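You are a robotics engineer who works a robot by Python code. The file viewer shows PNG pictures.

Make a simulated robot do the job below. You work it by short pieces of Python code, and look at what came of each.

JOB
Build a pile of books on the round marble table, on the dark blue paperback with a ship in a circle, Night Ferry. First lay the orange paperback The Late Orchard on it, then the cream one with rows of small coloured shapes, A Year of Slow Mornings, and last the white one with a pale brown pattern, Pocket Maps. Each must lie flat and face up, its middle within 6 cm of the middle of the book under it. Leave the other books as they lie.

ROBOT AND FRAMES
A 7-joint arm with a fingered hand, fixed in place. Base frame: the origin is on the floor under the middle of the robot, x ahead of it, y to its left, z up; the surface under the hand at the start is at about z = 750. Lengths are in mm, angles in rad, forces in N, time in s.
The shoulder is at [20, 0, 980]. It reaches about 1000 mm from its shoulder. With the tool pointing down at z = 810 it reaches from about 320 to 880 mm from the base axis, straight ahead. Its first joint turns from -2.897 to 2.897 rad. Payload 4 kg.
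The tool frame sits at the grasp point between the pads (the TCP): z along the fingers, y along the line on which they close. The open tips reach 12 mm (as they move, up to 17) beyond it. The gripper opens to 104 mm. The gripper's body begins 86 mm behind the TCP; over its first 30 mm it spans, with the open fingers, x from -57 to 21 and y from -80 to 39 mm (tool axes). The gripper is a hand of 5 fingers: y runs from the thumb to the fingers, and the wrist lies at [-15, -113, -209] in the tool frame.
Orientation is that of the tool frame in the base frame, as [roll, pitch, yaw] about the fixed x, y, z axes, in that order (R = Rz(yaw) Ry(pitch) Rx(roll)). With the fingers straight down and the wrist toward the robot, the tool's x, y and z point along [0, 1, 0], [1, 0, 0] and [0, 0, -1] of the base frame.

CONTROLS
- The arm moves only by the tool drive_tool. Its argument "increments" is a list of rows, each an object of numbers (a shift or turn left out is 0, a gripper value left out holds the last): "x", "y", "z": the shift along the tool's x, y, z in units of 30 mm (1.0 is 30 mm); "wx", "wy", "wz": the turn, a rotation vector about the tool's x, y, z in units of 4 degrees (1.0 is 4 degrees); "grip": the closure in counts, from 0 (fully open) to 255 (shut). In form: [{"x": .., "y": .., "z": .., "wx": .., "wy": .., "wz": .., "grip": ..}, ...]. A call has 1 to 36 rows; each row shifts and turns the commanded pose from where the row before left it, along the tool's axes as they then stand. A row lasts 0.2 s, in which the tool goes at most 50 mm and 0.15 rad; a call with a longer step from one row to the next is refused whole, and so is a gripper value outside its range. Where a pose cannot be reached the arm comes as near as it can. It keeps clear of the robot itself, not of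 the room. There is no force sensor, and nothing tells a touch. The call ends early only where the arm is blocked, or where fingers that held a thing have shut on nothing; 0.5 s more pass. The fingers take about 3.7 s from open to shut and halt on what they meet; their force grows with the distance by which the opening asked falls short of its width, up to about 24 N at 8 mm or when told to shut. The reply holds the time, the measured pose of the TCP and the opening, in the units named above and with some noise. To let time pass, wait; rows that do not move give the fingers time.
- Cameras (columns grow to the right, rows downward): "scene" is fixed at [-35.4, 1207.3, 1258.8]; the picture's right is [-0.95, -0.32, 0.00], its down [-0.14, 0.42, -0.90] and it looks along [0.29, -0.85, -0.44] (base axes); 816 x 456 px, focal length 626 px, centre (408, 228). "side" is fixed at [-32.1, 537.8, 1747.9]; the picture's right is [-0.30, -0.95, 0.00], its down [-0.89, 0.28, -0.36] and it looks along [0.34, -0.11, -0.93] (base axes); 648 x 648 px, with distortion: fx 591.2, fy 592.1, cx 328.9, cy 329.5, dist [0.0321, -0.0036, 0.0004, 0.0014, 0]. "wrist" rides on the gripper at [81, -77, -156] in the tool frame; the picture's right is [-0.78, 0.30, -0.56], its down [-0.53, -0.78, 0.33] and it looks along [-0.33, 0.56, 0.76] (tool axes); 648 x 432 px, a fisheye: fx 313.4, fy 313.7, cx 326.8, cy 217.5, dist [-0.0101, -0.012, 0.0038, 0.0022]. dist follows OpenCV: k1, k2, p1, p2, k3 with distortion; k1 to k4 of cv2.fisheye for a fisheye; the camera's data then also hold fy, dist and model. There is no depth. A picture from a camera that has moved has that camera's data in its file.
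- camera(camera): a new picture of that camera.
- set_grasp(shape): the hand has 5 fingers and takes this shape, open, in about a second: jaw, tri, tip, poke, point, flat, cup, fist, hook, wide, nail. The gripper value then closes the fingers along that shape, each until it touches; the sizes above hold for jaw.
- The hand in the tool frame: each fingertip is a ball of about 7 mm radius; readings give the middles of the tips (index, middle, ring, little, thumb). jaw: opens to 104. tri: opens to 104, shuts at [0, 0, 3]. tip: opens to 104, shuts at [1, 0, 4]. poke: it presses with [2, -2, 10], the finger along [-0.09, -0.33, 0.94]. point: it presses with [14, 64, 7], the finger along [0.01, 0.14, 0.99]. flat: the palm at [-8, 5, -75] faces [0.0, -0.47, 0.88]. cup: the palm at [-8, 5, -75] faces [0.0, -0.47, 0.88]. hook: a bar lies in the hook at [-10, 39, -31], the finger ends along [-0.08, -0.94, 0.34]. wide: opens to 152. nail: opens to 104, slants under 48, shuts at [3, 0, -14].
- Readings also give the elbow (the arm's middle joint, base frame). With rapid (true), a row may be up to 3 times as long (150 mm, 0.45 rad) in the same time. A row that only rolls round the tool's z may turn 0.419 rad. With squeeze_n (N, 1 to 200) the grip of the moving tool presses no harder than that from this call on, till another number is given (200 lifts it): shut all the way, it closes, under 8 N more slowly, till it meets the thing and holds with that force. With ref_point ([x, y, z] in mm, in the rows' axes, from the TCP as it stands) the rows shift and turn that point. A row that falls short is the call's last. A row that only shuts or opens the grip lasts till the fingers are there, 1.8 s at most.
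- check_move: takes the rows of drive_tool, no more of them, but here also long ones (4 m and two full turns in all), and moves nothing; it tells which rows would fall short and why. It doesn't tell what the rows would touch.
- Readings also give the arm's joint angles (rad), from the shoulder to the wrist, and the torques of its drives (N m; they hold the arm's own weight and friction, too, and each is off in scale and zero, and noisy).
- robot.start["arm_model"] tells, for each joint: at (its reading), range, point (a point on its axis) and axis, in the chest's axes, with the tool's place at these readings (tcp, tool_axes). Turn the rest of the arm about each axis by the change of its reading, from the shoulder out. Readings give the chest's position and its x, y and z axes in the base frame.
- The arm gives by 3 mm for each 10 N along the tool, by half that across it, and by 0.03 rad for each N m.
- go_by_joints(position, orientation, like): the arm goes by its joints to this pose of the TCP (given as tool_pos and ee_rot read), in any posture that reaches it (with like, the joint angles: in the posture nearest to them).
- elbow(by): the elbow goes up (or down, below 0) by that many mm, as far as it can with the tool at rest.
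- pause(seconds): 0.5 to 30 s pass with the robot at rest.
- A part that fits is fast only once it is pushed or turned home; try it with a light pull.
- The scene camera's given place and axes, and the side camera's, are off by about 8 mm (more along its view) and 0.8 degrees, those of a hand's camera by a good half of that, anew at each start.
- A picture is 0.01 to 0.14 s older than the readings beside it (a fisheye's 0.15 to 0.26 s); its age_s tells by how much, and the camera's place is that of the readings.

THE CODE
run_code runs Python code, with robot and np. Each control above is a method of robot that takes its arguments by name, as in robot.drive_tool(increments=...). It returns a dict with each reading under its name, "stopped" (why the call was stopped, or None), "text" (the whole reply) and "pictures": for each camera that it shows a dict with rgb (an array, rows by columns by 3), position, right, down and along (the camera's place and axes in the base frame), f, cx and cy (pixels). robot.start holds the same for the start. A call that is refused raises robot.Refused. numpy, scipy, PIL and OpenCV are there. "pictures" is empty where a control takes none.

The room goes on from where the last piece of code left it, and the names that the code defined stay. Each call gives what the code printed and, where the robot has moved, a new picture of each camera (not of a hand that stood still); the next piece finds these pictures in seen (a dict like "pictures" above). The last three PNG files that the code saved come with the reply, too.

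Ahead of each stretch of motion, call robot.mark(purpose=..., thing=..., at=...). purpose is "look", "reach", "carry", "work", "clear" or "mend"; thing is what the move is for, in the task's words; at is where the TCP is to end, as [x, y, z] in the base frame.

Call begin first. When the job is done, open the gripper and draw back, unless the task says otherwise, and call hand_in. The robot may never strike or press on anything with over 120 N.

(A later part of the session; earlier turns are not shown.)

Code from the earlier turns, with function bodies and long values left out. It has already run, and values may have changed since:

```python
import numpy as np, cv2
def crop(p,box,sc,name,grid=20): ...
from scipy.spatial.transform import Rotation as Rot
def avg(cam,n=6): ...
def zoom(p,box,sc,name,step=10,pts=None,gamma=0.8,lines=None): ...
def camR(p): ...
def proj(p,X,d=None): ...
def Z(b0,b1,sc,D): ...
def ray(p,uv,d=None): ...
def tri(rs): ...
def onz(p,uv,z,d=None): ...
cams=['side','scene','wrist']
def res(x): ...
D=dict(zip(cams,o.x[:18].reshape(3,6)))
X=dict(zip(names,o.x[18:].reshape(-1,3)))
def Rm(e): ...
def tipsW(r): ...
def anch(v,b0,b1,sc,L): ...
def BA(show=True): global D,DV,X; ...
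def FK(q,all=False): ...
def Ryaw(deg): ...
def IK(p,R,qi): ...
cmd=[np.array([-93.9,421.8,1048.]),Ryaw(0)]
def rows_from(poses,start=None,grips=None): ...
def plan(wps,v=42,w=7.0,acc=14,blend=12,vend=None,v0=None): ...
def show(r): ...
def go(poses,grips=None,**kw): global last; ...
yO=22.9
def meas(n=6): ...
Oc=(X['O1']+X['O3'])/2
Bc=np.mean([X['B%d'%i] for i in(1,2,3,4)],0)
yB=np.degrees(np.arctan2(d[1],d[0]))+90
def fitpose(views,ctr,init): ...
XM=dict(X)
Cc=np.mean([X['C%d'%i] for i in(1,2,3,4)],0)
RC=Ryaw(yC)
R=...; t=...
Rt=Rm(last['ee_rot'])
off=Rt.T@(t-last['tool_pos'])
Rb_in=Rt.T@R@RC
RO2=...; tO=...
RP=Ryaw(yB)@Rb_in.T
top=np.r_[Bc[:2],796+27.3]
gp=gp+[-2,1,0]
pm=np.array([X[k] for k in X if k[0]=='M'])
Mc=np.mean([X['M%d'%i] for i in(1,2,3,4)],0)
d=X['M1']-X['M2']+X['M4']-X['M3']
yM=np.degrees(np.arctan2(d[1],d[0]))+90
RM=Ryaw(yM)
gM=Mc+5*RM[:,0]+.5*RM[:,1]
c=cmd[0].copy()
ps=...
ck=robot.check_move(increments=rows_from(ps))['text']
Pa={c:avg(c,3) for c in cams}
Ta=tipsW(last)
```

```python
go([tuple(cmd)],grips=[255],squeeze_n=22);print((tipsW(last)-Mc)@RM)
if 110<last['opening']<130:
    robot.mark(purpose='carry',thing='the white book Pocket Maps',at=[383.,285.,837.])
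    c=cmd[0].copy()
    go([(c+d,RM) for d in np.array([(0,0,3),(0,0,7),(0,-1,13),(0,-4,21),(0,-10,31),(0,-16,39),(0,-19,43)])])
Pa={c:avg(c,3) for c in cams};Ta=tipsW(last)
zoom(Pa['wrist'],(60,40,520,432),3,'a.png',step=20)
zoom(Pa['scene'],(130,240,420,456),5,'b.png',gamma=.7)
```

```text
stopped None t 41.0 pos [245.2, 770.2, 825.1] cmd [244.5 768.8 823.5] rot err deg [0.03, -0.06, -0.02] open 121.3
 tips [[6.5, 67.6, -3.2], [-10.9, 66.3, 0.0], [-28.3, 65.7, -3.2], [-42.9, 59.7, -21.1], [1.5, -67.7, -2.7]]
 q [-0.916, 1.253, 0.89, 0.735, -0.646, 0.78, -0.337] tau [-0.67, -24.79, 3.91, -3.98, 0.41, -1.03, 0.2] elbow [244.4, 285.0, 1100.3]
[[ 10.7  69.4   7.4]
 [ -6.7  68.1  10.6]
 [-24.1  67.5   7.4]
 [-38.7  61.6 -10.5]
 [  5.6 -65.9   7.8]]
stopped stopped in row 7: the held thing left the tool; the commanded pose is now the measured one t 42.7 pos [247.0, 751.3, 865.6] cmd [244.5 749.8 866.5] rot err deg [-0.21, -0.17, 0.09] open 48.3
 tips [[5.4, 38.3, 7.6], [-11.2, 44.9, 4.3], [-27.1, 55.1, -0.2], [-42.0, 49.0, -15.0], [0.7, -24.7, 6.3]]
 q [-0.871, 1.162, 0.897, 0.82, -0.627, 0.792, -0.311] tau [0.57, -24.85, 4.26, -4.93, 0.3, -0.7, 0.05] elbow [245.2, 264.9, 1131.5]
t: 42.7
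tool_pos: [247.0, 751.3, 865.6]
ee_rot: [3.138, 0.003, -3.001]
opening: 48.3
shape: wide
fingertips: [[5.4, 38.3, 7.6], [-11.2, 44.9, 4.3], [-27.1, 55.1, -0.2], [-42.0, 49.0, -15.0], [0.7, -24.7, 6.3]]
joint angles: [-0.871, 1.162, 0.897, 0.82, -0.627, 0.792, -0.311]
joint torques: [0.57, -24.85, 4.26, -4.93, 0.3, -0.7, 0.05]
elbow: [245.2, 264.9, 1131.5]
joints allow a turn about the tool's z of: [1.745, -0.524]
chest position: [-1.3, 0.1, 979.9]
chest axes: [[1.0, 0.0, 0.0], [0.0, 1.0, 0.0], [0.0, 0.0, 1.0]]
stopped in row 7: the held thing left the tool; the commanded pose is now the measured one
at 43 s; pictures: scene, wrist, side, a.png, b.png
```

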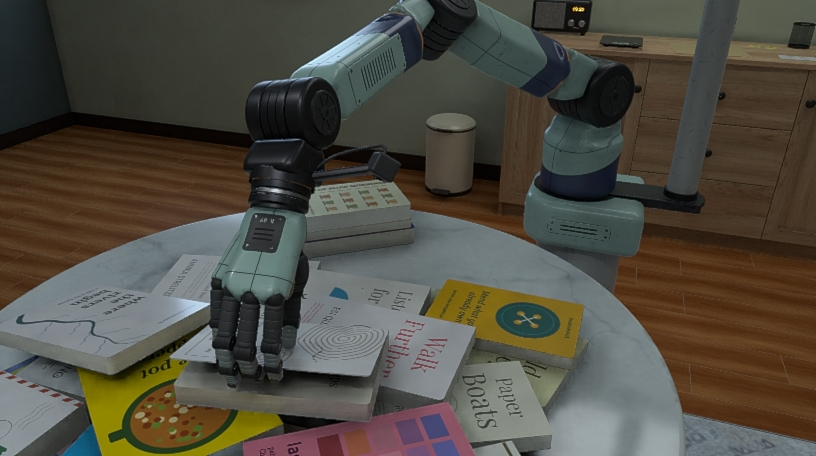

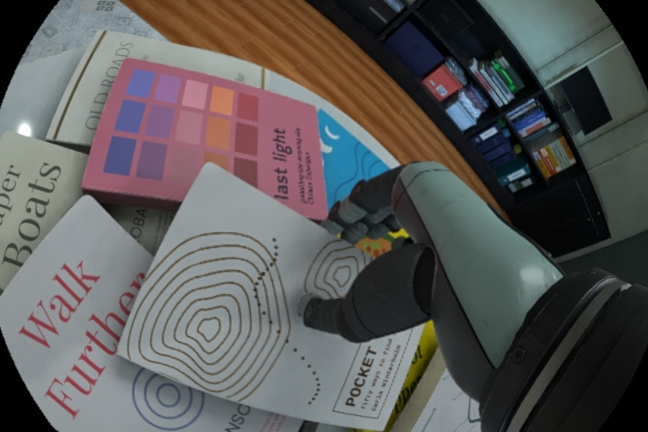

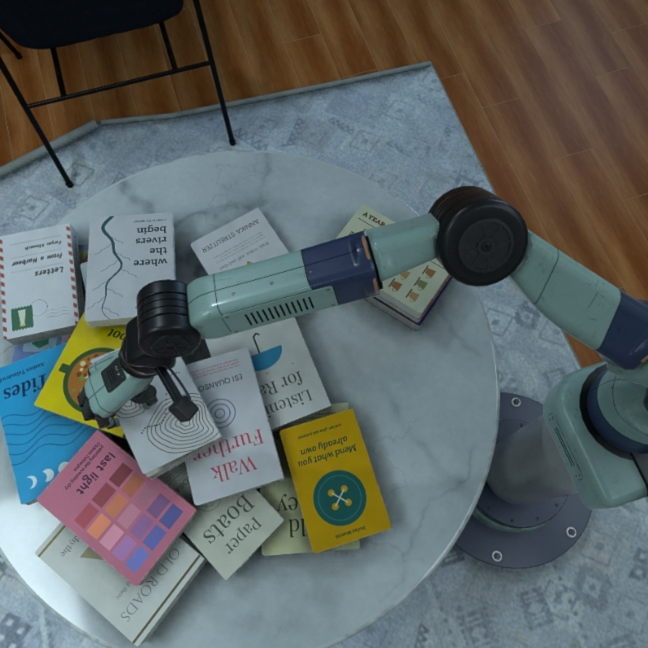

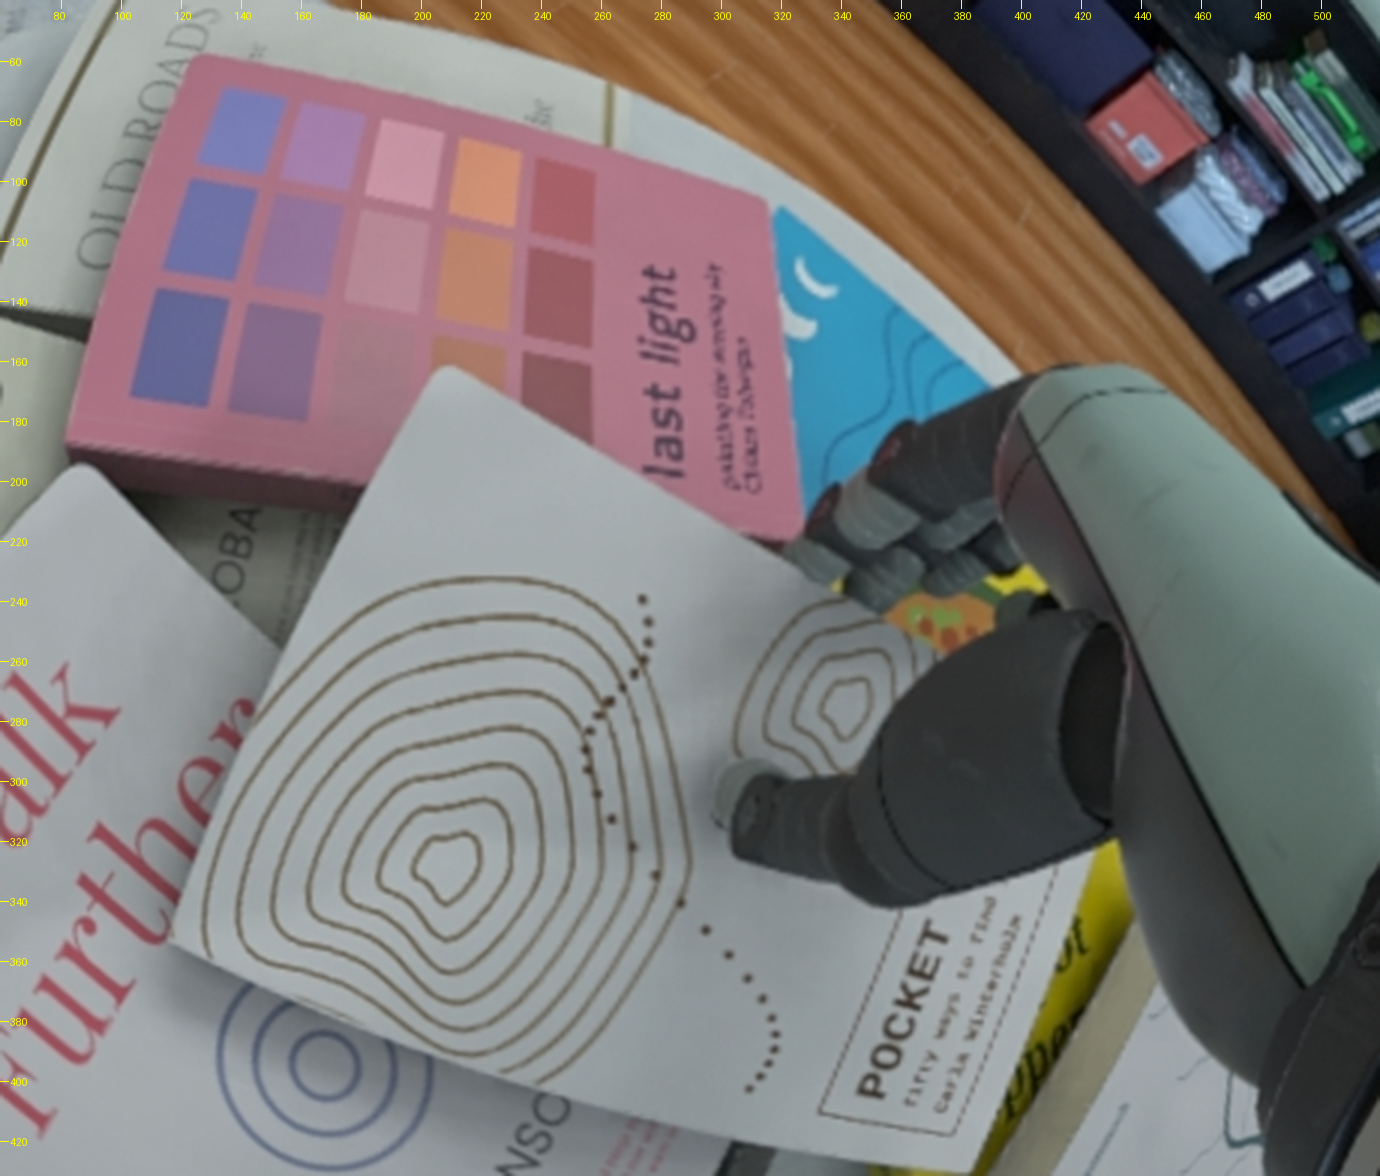

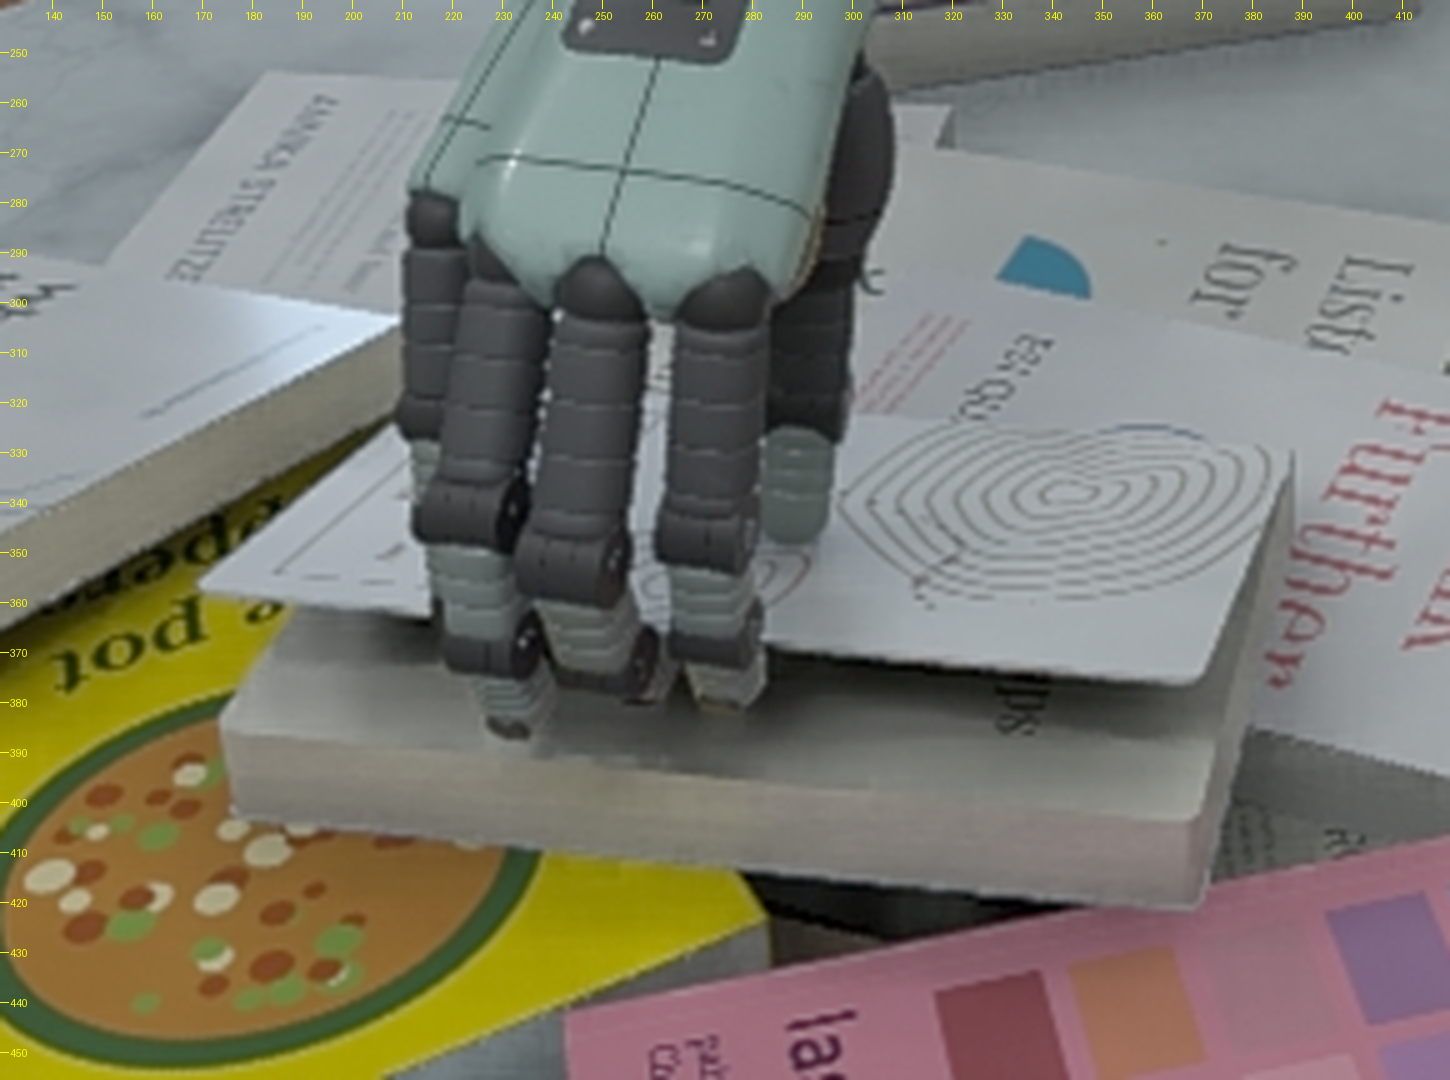

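```python
cmd[0]=np.array(last['tool_pos'],float);cmd[1]=Rm(last['ee_rot'])
robot.mark(purpose='mend',thing='the white book Pocket Maps',at=[float(v) for v in cmd[0]])
go([tuple(cmd)],grips=[0])
Pa={c:avg(c,4) for c in cams};Ta=tipsW(last)
zoom(Pa['wrist'],(60,40,520,432),3,'a.png',step=20)
zoom(Pa['scene'],(130,240,420,456),5,'b.png',gamma=.7)
zoom(Pa['side'],(30,300,290,530),5,'c.png',gamma=.8)
```

```text
stopped None t 44.1 pos [247.0, 751.2, 865.7] cmd [247.  751.3 865.6] rot err deg [0.06, -0.0, 0.0] open 152.0
 tips [[6.0, 83.9, -14.6], [-10.6, 82.7, -14.8], [-27.0, 83.2, -16.4], [-46.5, 76.5, -37.0], [-0.3, -82.6, -14.8]]
 q [-0.871, 1.164, 0.897, 0.819, -0.627, 0.794, -0.312] tau [-0.45, -25.07, 4.27, -5.47, 0.36, -1.04, 0.13] elbow [245.2, 264.9, 1131.5]
at 44 s; pictures: scene, wrist, side, a.png, b.png, c.png
```

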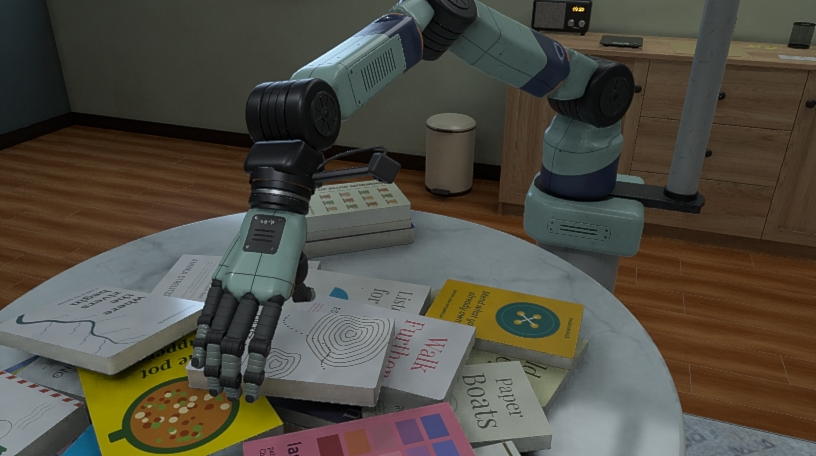

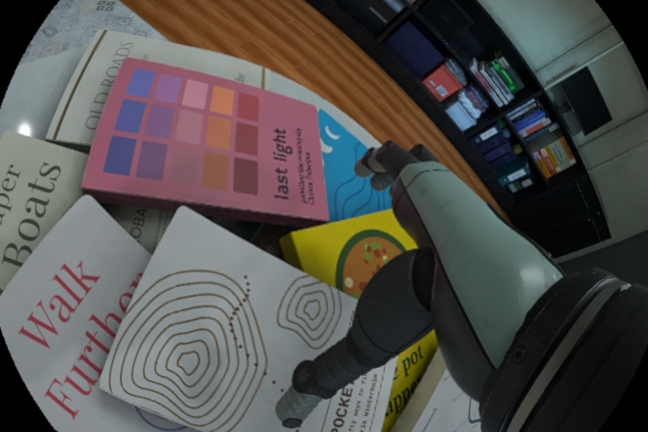

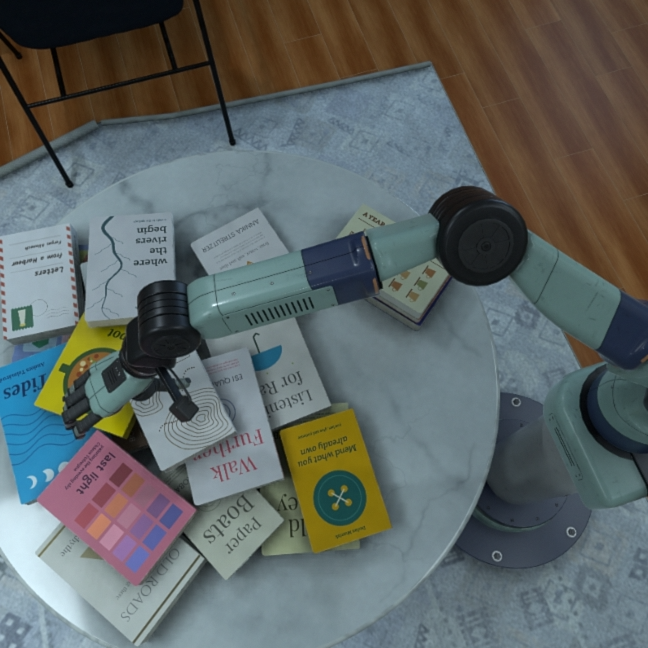

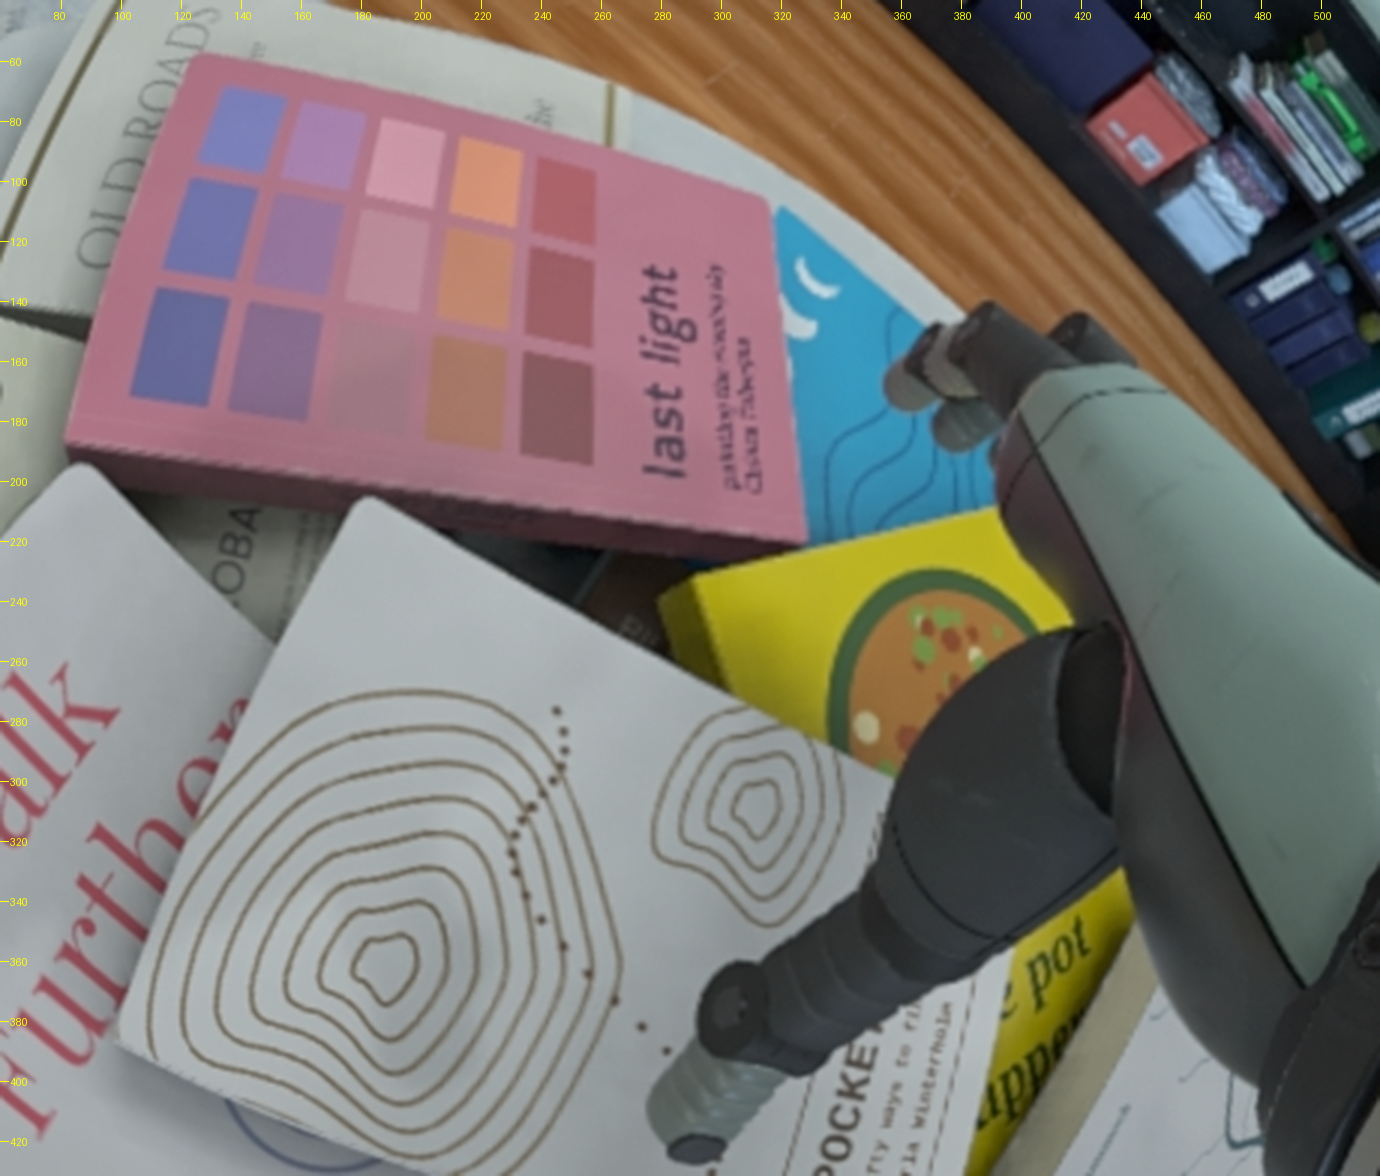

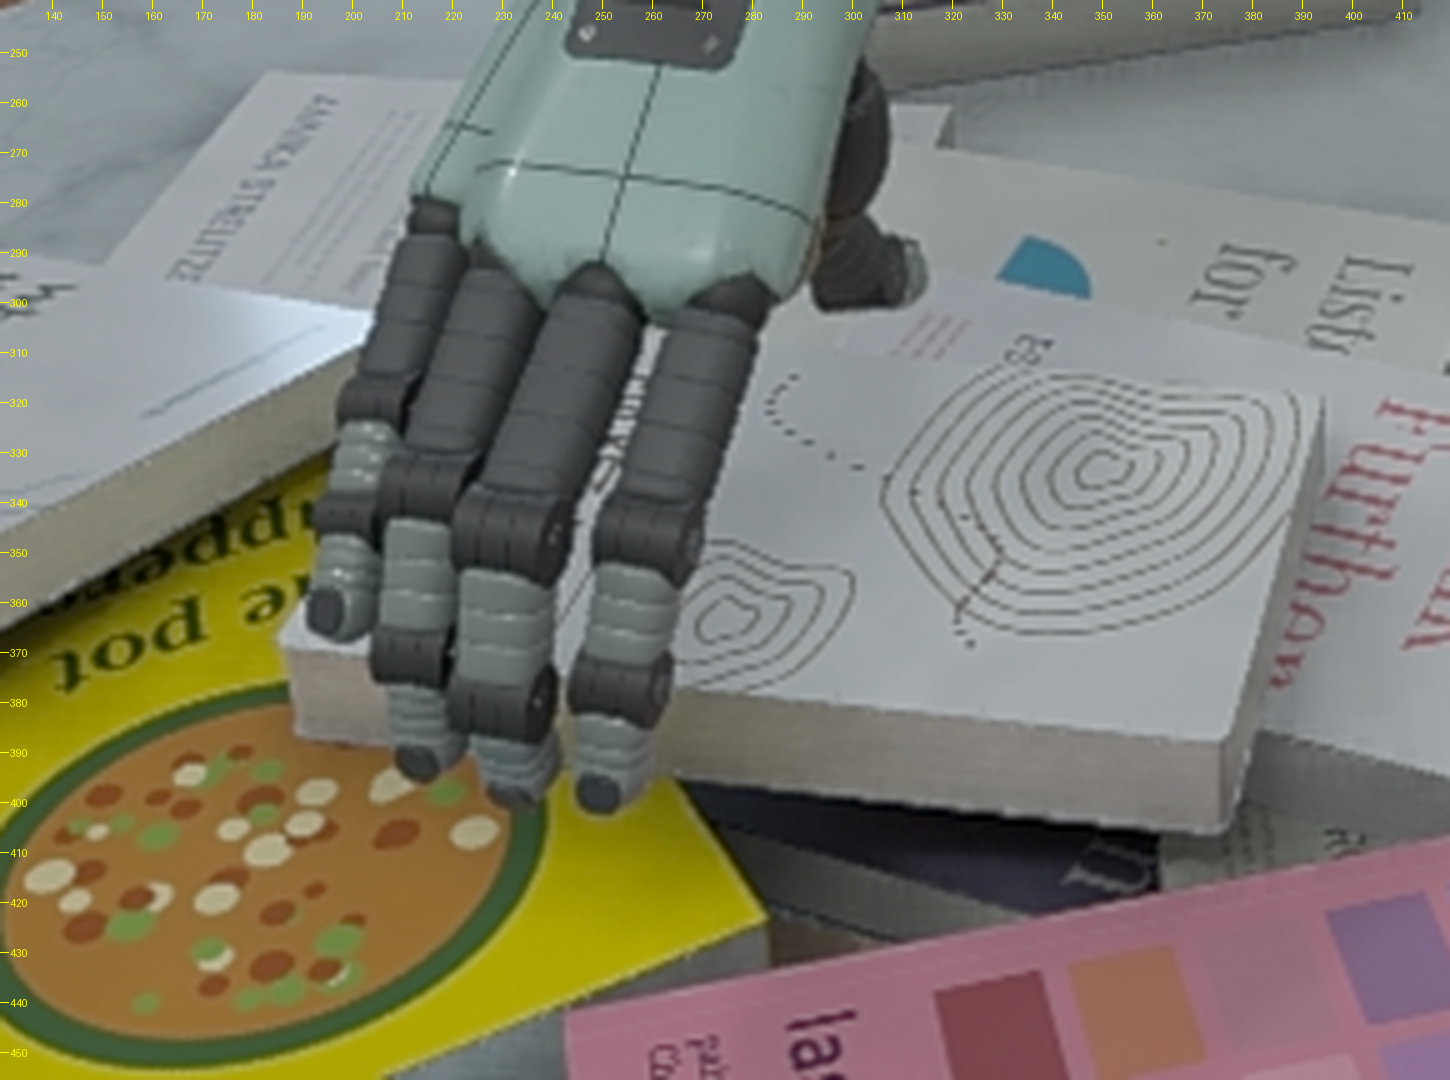

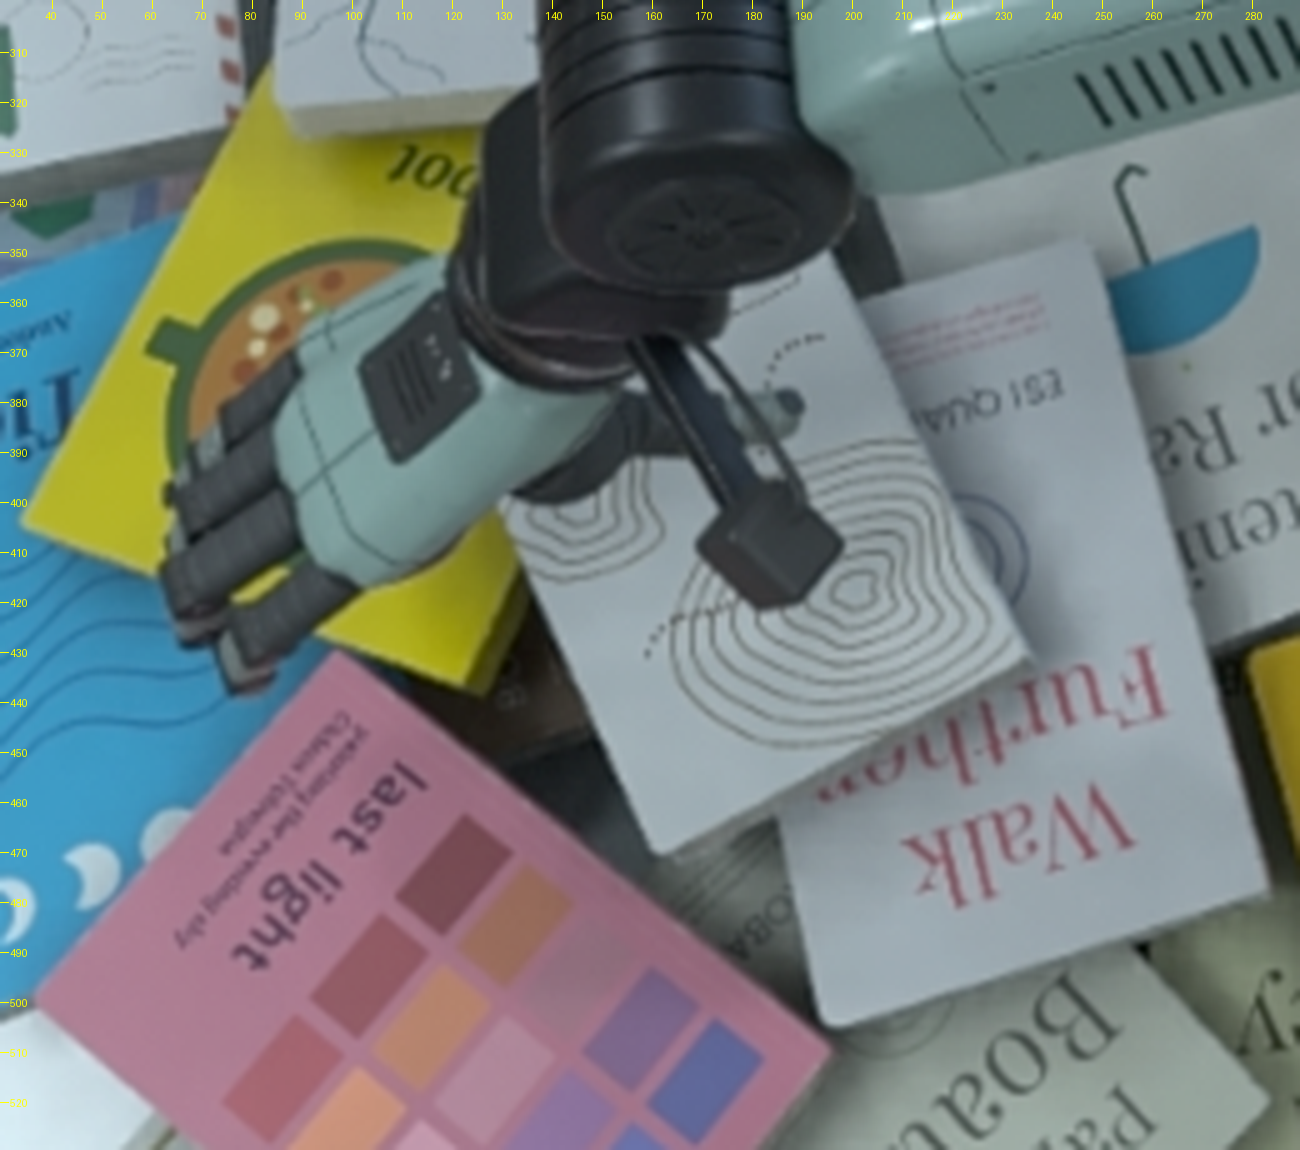

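```python
vw=[(Pa['scene'],'scene',Z(130,240,5,dict(M2=(1324,396),M3=(1226,743),M4=(272,643),Mc=(1104,469),Mc2=(722,617)))),(Pa['side'],'side',Z(30,300,5,dict(M2=(1032,656),M3=(657,860),Mc=(856,592)))),(Pa['wrist'],'wrist',Z(60,40,3,dict(M2=(113,1035),M3=(360,487),Mc=(385,967),Mc2=(756,808))))]
t,R=fitpose(vw,Mc,np.r_[260,695,836,0,0,0]);print(t,np.degrees(Rot.from_matrix(R).as_rotvec()))
t2,R2=fitpose(vw[:2],Mc,np.r_[260,695,836,0,0,0]);print(t2,np.degrees(Rot.from_matrix(R2).as_rotvec()))
Mn={k:(XM[k]-Mc)@R.T+t for k in('M1','M2','M3','M4')};print(Mn)
for h in(0,20,22,24,26): print(h,(proj(Pa['scene'],Mn['M3']-[0,0,h],D['scene'])-[129.5,239.5])*5)
# the first grasp, as the wrist camera saw it
print(Rm(last['ee_rot']).T@(t-last['tool_pos']))
```

```text
rms 0.73
[260.3 701.  835.1] [0.3 0.5 2.6]
rms 0.53
[260.8 701.1 835.2] [0.  0.2 2.8]
{'M1': array([371.1, 659.3, 833.3]), 'M2': array([173.8, 621.7, 834.8]), 'M3': array([150. , 742.9, 836.1]), 'M4': array([346.2, 780.2, 836.1])}
0 [[1227.6  740.9]]
20 [[1229.   818.8]]
22 [[1229.2  826.4]]
24 [[1229.3  834.1]]
26 [[1229.4  841.7]]
[ -6.  -51.6  30.5]
at 44 s; pictures: none, as the robot has not moved
```

```python
Mc2=(t+t2)/2;RM2=Ryaw(yM+2.7);RG2=RM2@Rot.from_rotvec([np.radians(1),0,0]).as_matrix()
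g=Mc2+5*RM2[:,0]-5*RM2[:,1];g[2]=821.3
robot.mark(purpose='mend',thing='the white book Pocket Maps',at=[float(v) for v in g])
ps=plan([((g[0],g[1],850),RG2),(g,RG2)],v=22,acc=10,vend=4,blend=8)
go(ps);print((tipsW(last)-Mc2)@RM2)
if not last['stopped']: go([tuple(cmd)],grips=[255],squeeze_n=24)
print((tipsW(last)-Mc2)@RM2)
Pa={c:avg(c,4) for c in cams};Ta=tipsW(last)
zoom(Pa['wrist'],(60,40,520,432),3,'a.png',step=20)
zoom(Pa['scene'],(170,260,420,420),6,'b.png',gamma=.7)
zoom(Pa['side'],(100,320,260,480),7,'c.png',gamma=.7)
```

```text
stopped None t 46.2 pos [256.1, 696.3, 821.6] cmd [256.6 695.2 821.3] rot err deg [-0.11, 0.06, 0.16] open 151.9
 tips [[6.0, 83.9, -14.6], [-10.6, 82.7, -14.8], [-27.0, 83.2, -16.4], [-45.3, 79.1, -37.8], [-0.3, -82.6, -14.8]]
 q [-0.726, 1.129, 0.899, 1.075, -0.614, 0.67, -0.356] tau [0.12, -23.51, 5.14, -4.62, 0.32, -1.11, 0.1] elbow [275.5, 227.3, 1141.0]
[[ 11.   80.3   0.2]
 [ -5.6  79.1   0. ]
 [-22.   79.5  -1.5]
 [-40.3  75.7 -23. ]
 [  5.2 -86.2  -2.6]]
stopped None t 48.3 pos [256.0, 696.2, 822.6] cmd [256.6 695.2 821.3] rot err deg [-0.22, 0.06, 0.04] open 124.6
 tips [[6.1, 68.8, -4.6], [-11.1, 67.6, -1.6], [-26.6, 69.4, -6.7], [-43.1, 61.2, -22.3], [0.2, -65.9, -3.0]]
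 q [-0.724, 1.127, 0.902, 1.079, -0.614, 0.668, -0.358] tau [-0.33, -21.72, 5.48, -4.79, 0.38, -0.73, 0.14] elbow [276.9, 228.5, 1141.5]
[[ 11.4  65.    8.9]
 [ -5.8  63.7  11.9]
 [-21.3  65.6   6.8]
 [-37.8  57.6  -8.9]
 [  5.6 -69.8   8.6]]
at 48 s; pictures: scene, wrist, side, a.png, b.png, c.png
```

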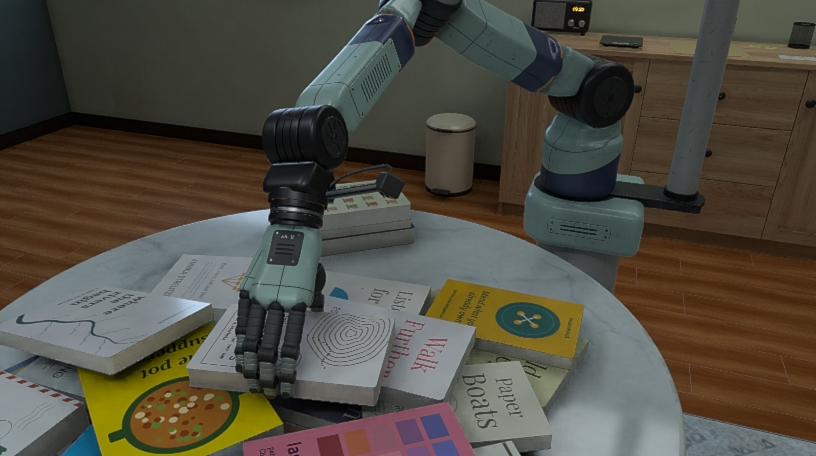

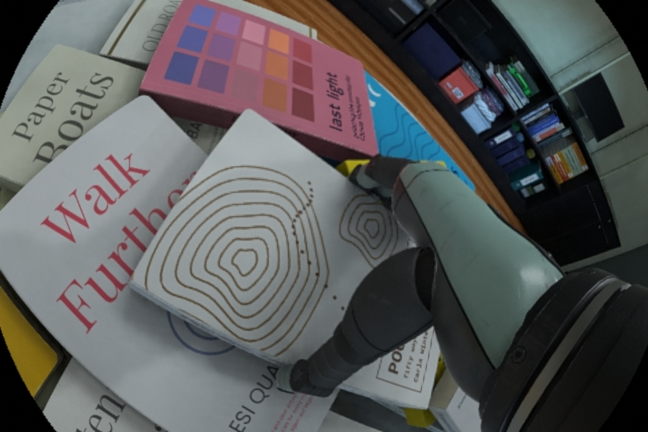

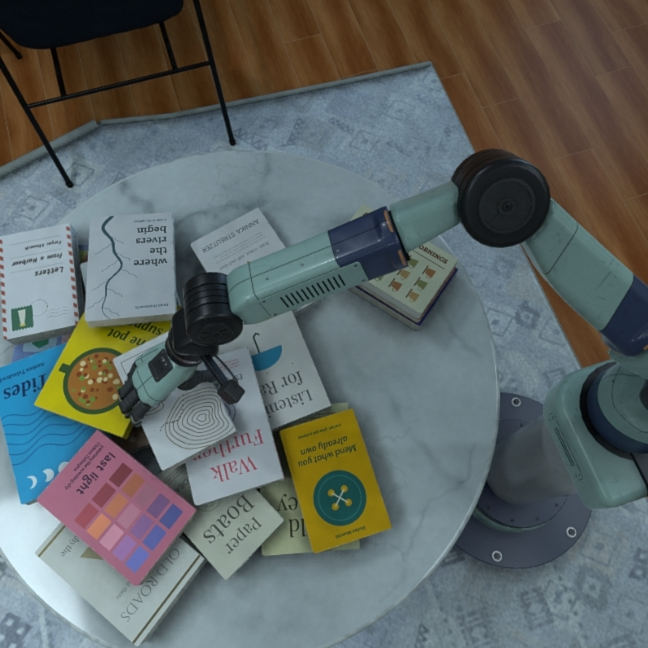

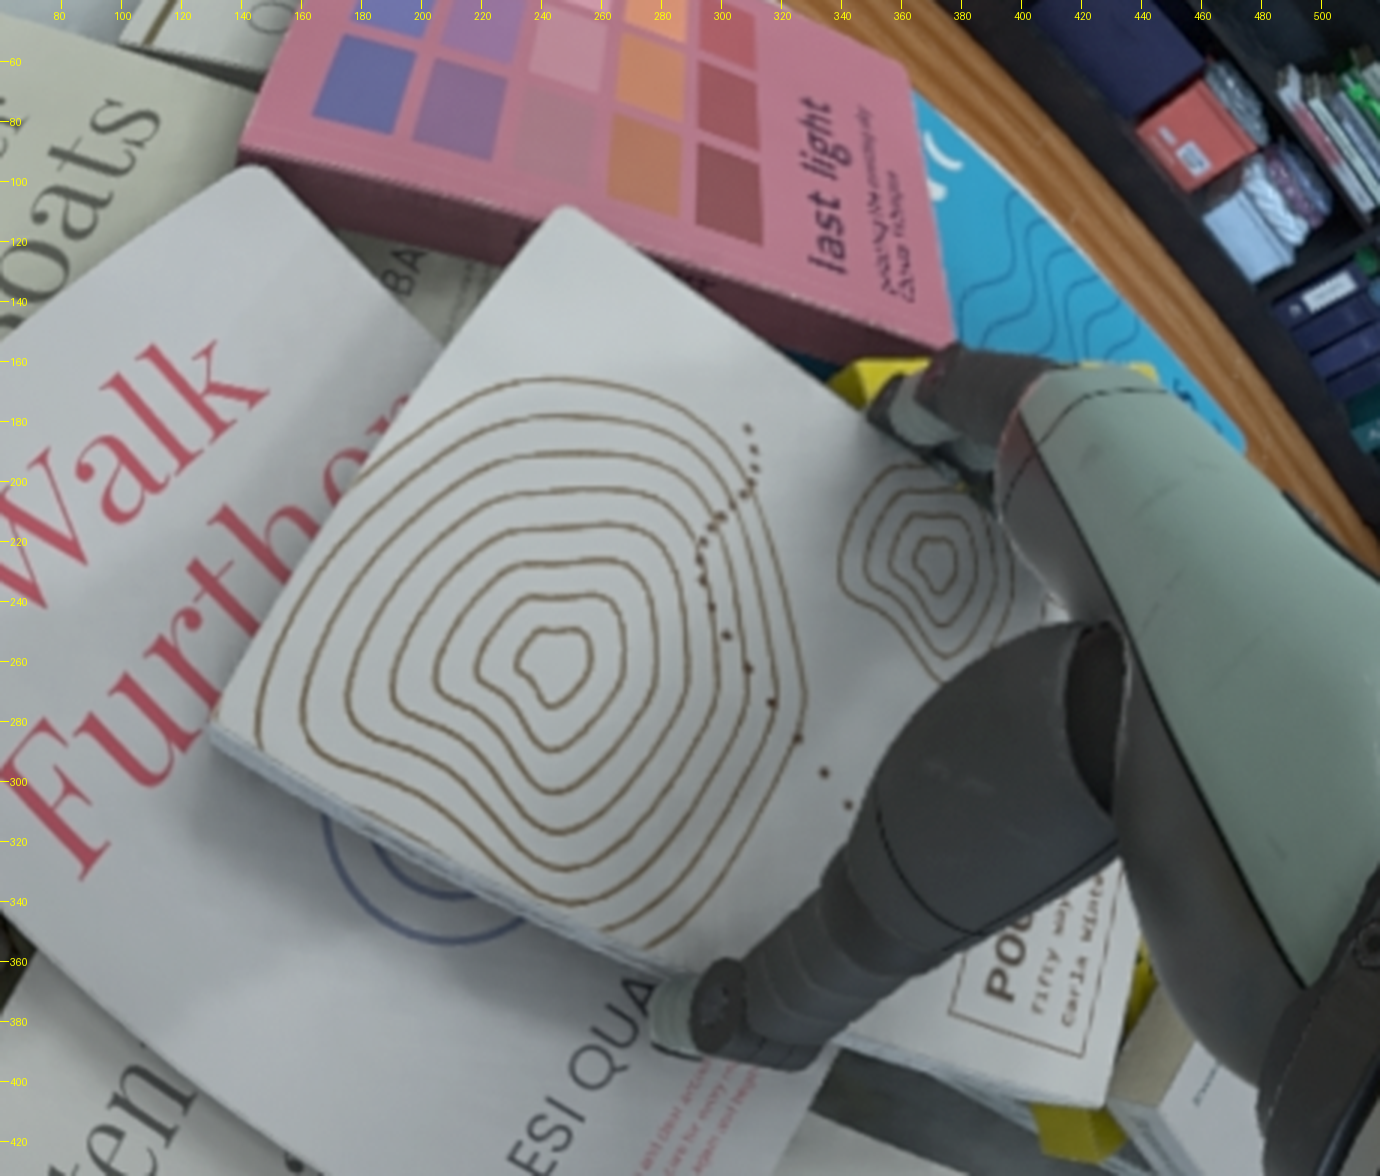

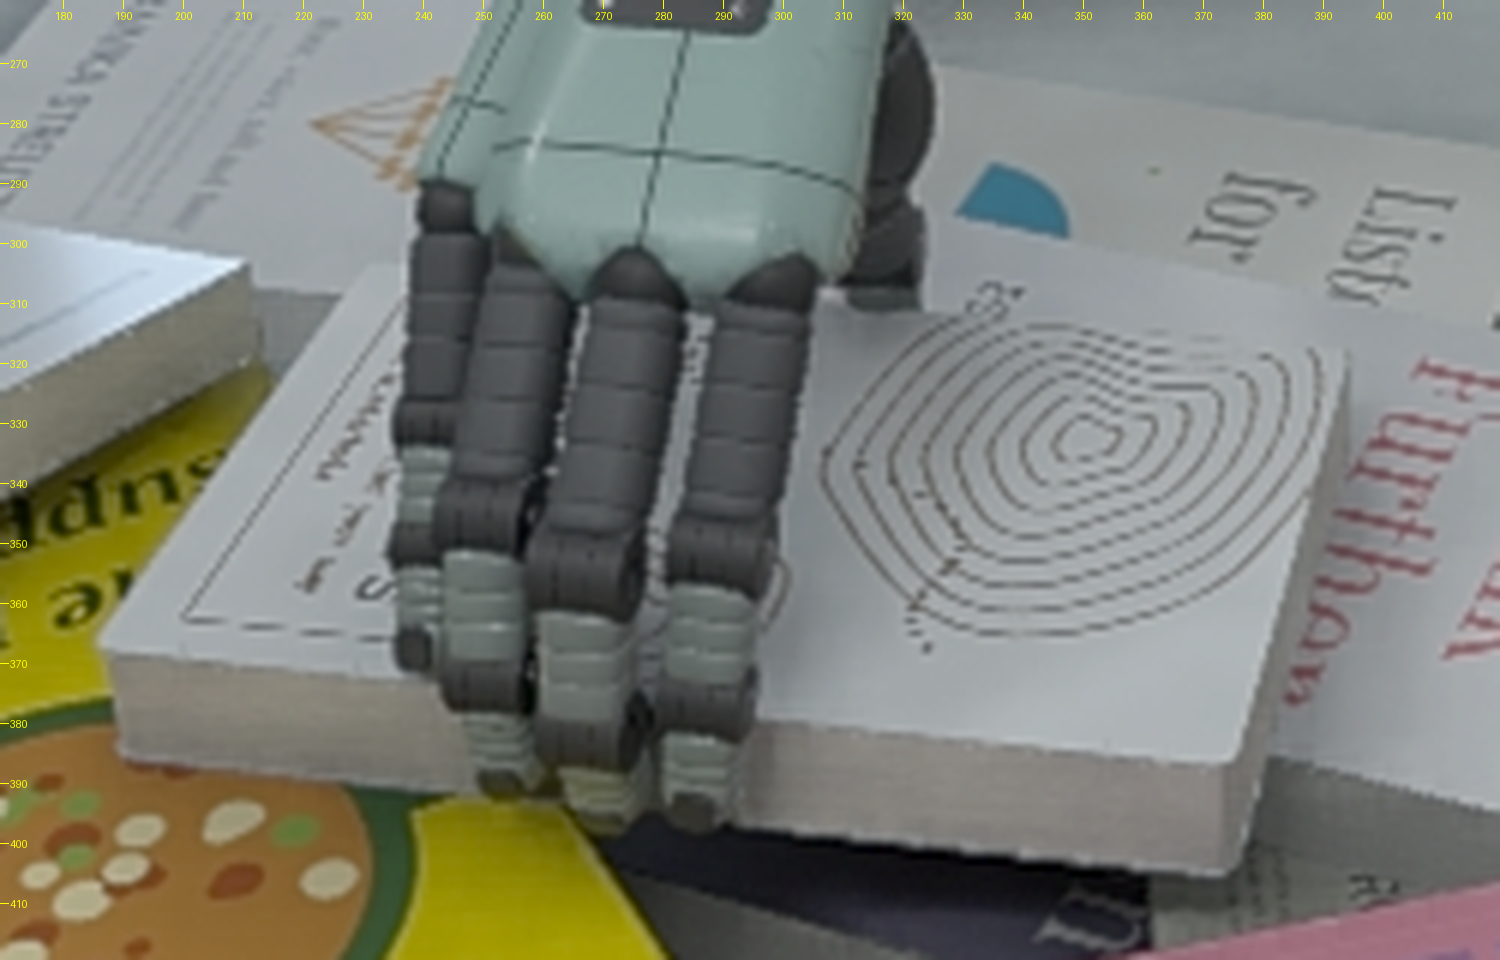

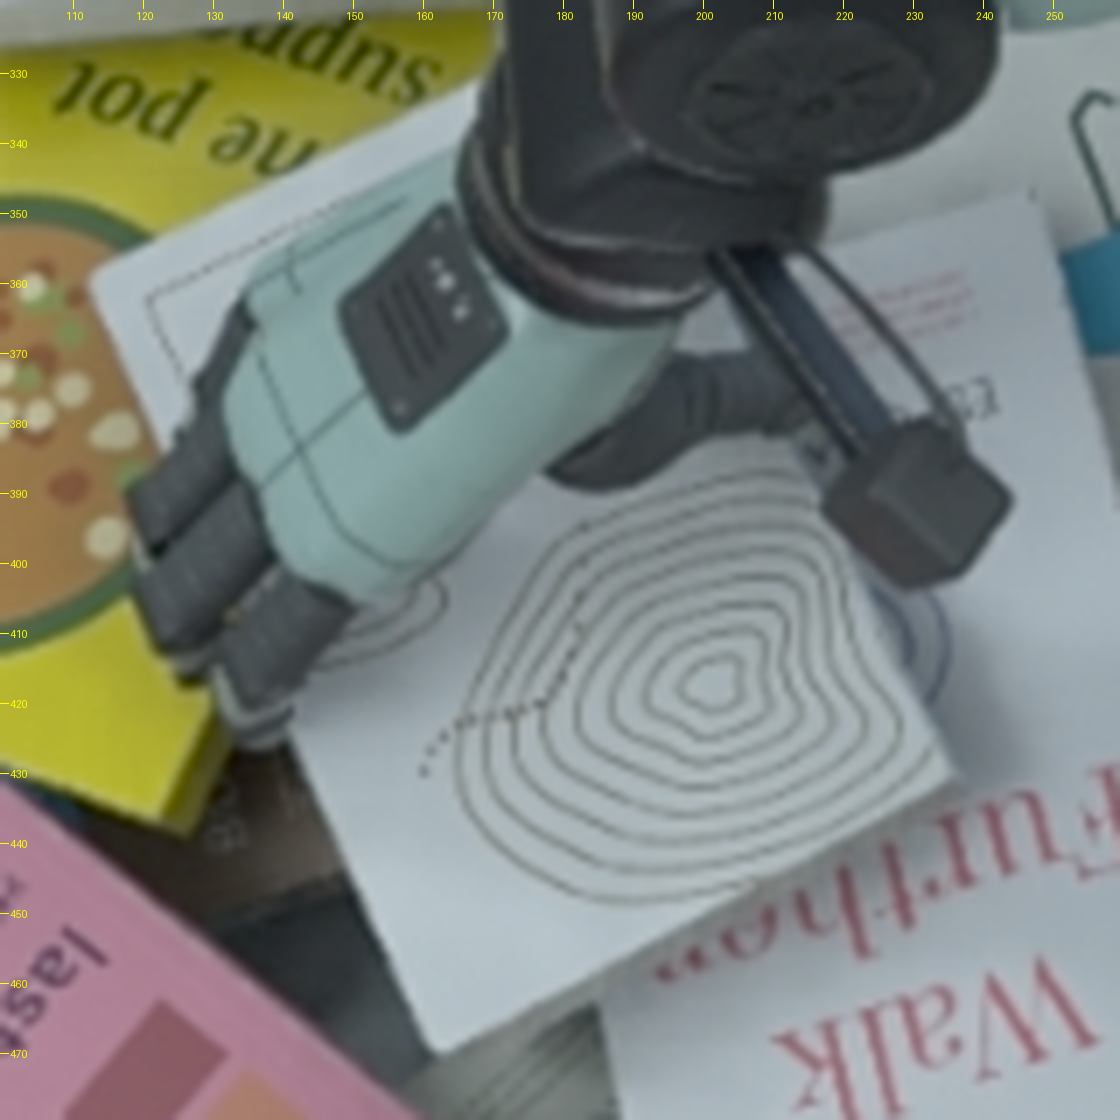

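```python
robot.mark(purpose='carry',thing='the white book Pocket Maps',at=[386.,282.,835.])
Pg=Pa;c=cmd[0].copy()
go([(c+[0,0,h],RG2) for h in(0,0,.7,1.7,3,5,7.5,10,12)])
Pa={c:avg(c,4) for c in cams};Ta=tipsW(last)
zoom(Pa['wrist'],(60,40,520,432),3,'a.png',step=20)
zoom(Pa['scene'],(170,260,420,420),6,'b.png',gamma=.7)
```

```text
stopped None t 50.7 pos [254.8, 696.6, 832.7] cmd [256.6 695.2 833.3] rot err deg [-0.11, 0.06, 0.16] open 123.9
 tips [[5.5, 69.4, -3.7], [-11.1, 67.6, -1.6], [-26.9, 69.0, -6.4], [-43.1, 61.2, -22.3], [0.2, -65.9, -3.0]]
 q [-0.726, 1.114, 0.906, 1.07, -0.607, 0.688, -0.356] tau [-0.31, -25.46, 6.62, -6.28, 0.42, -1.29, 0.09] elbow [274.6, 228.5, 1151.9]
at 51 s; pictures: scene, wrist, side, a.png, b.png
```

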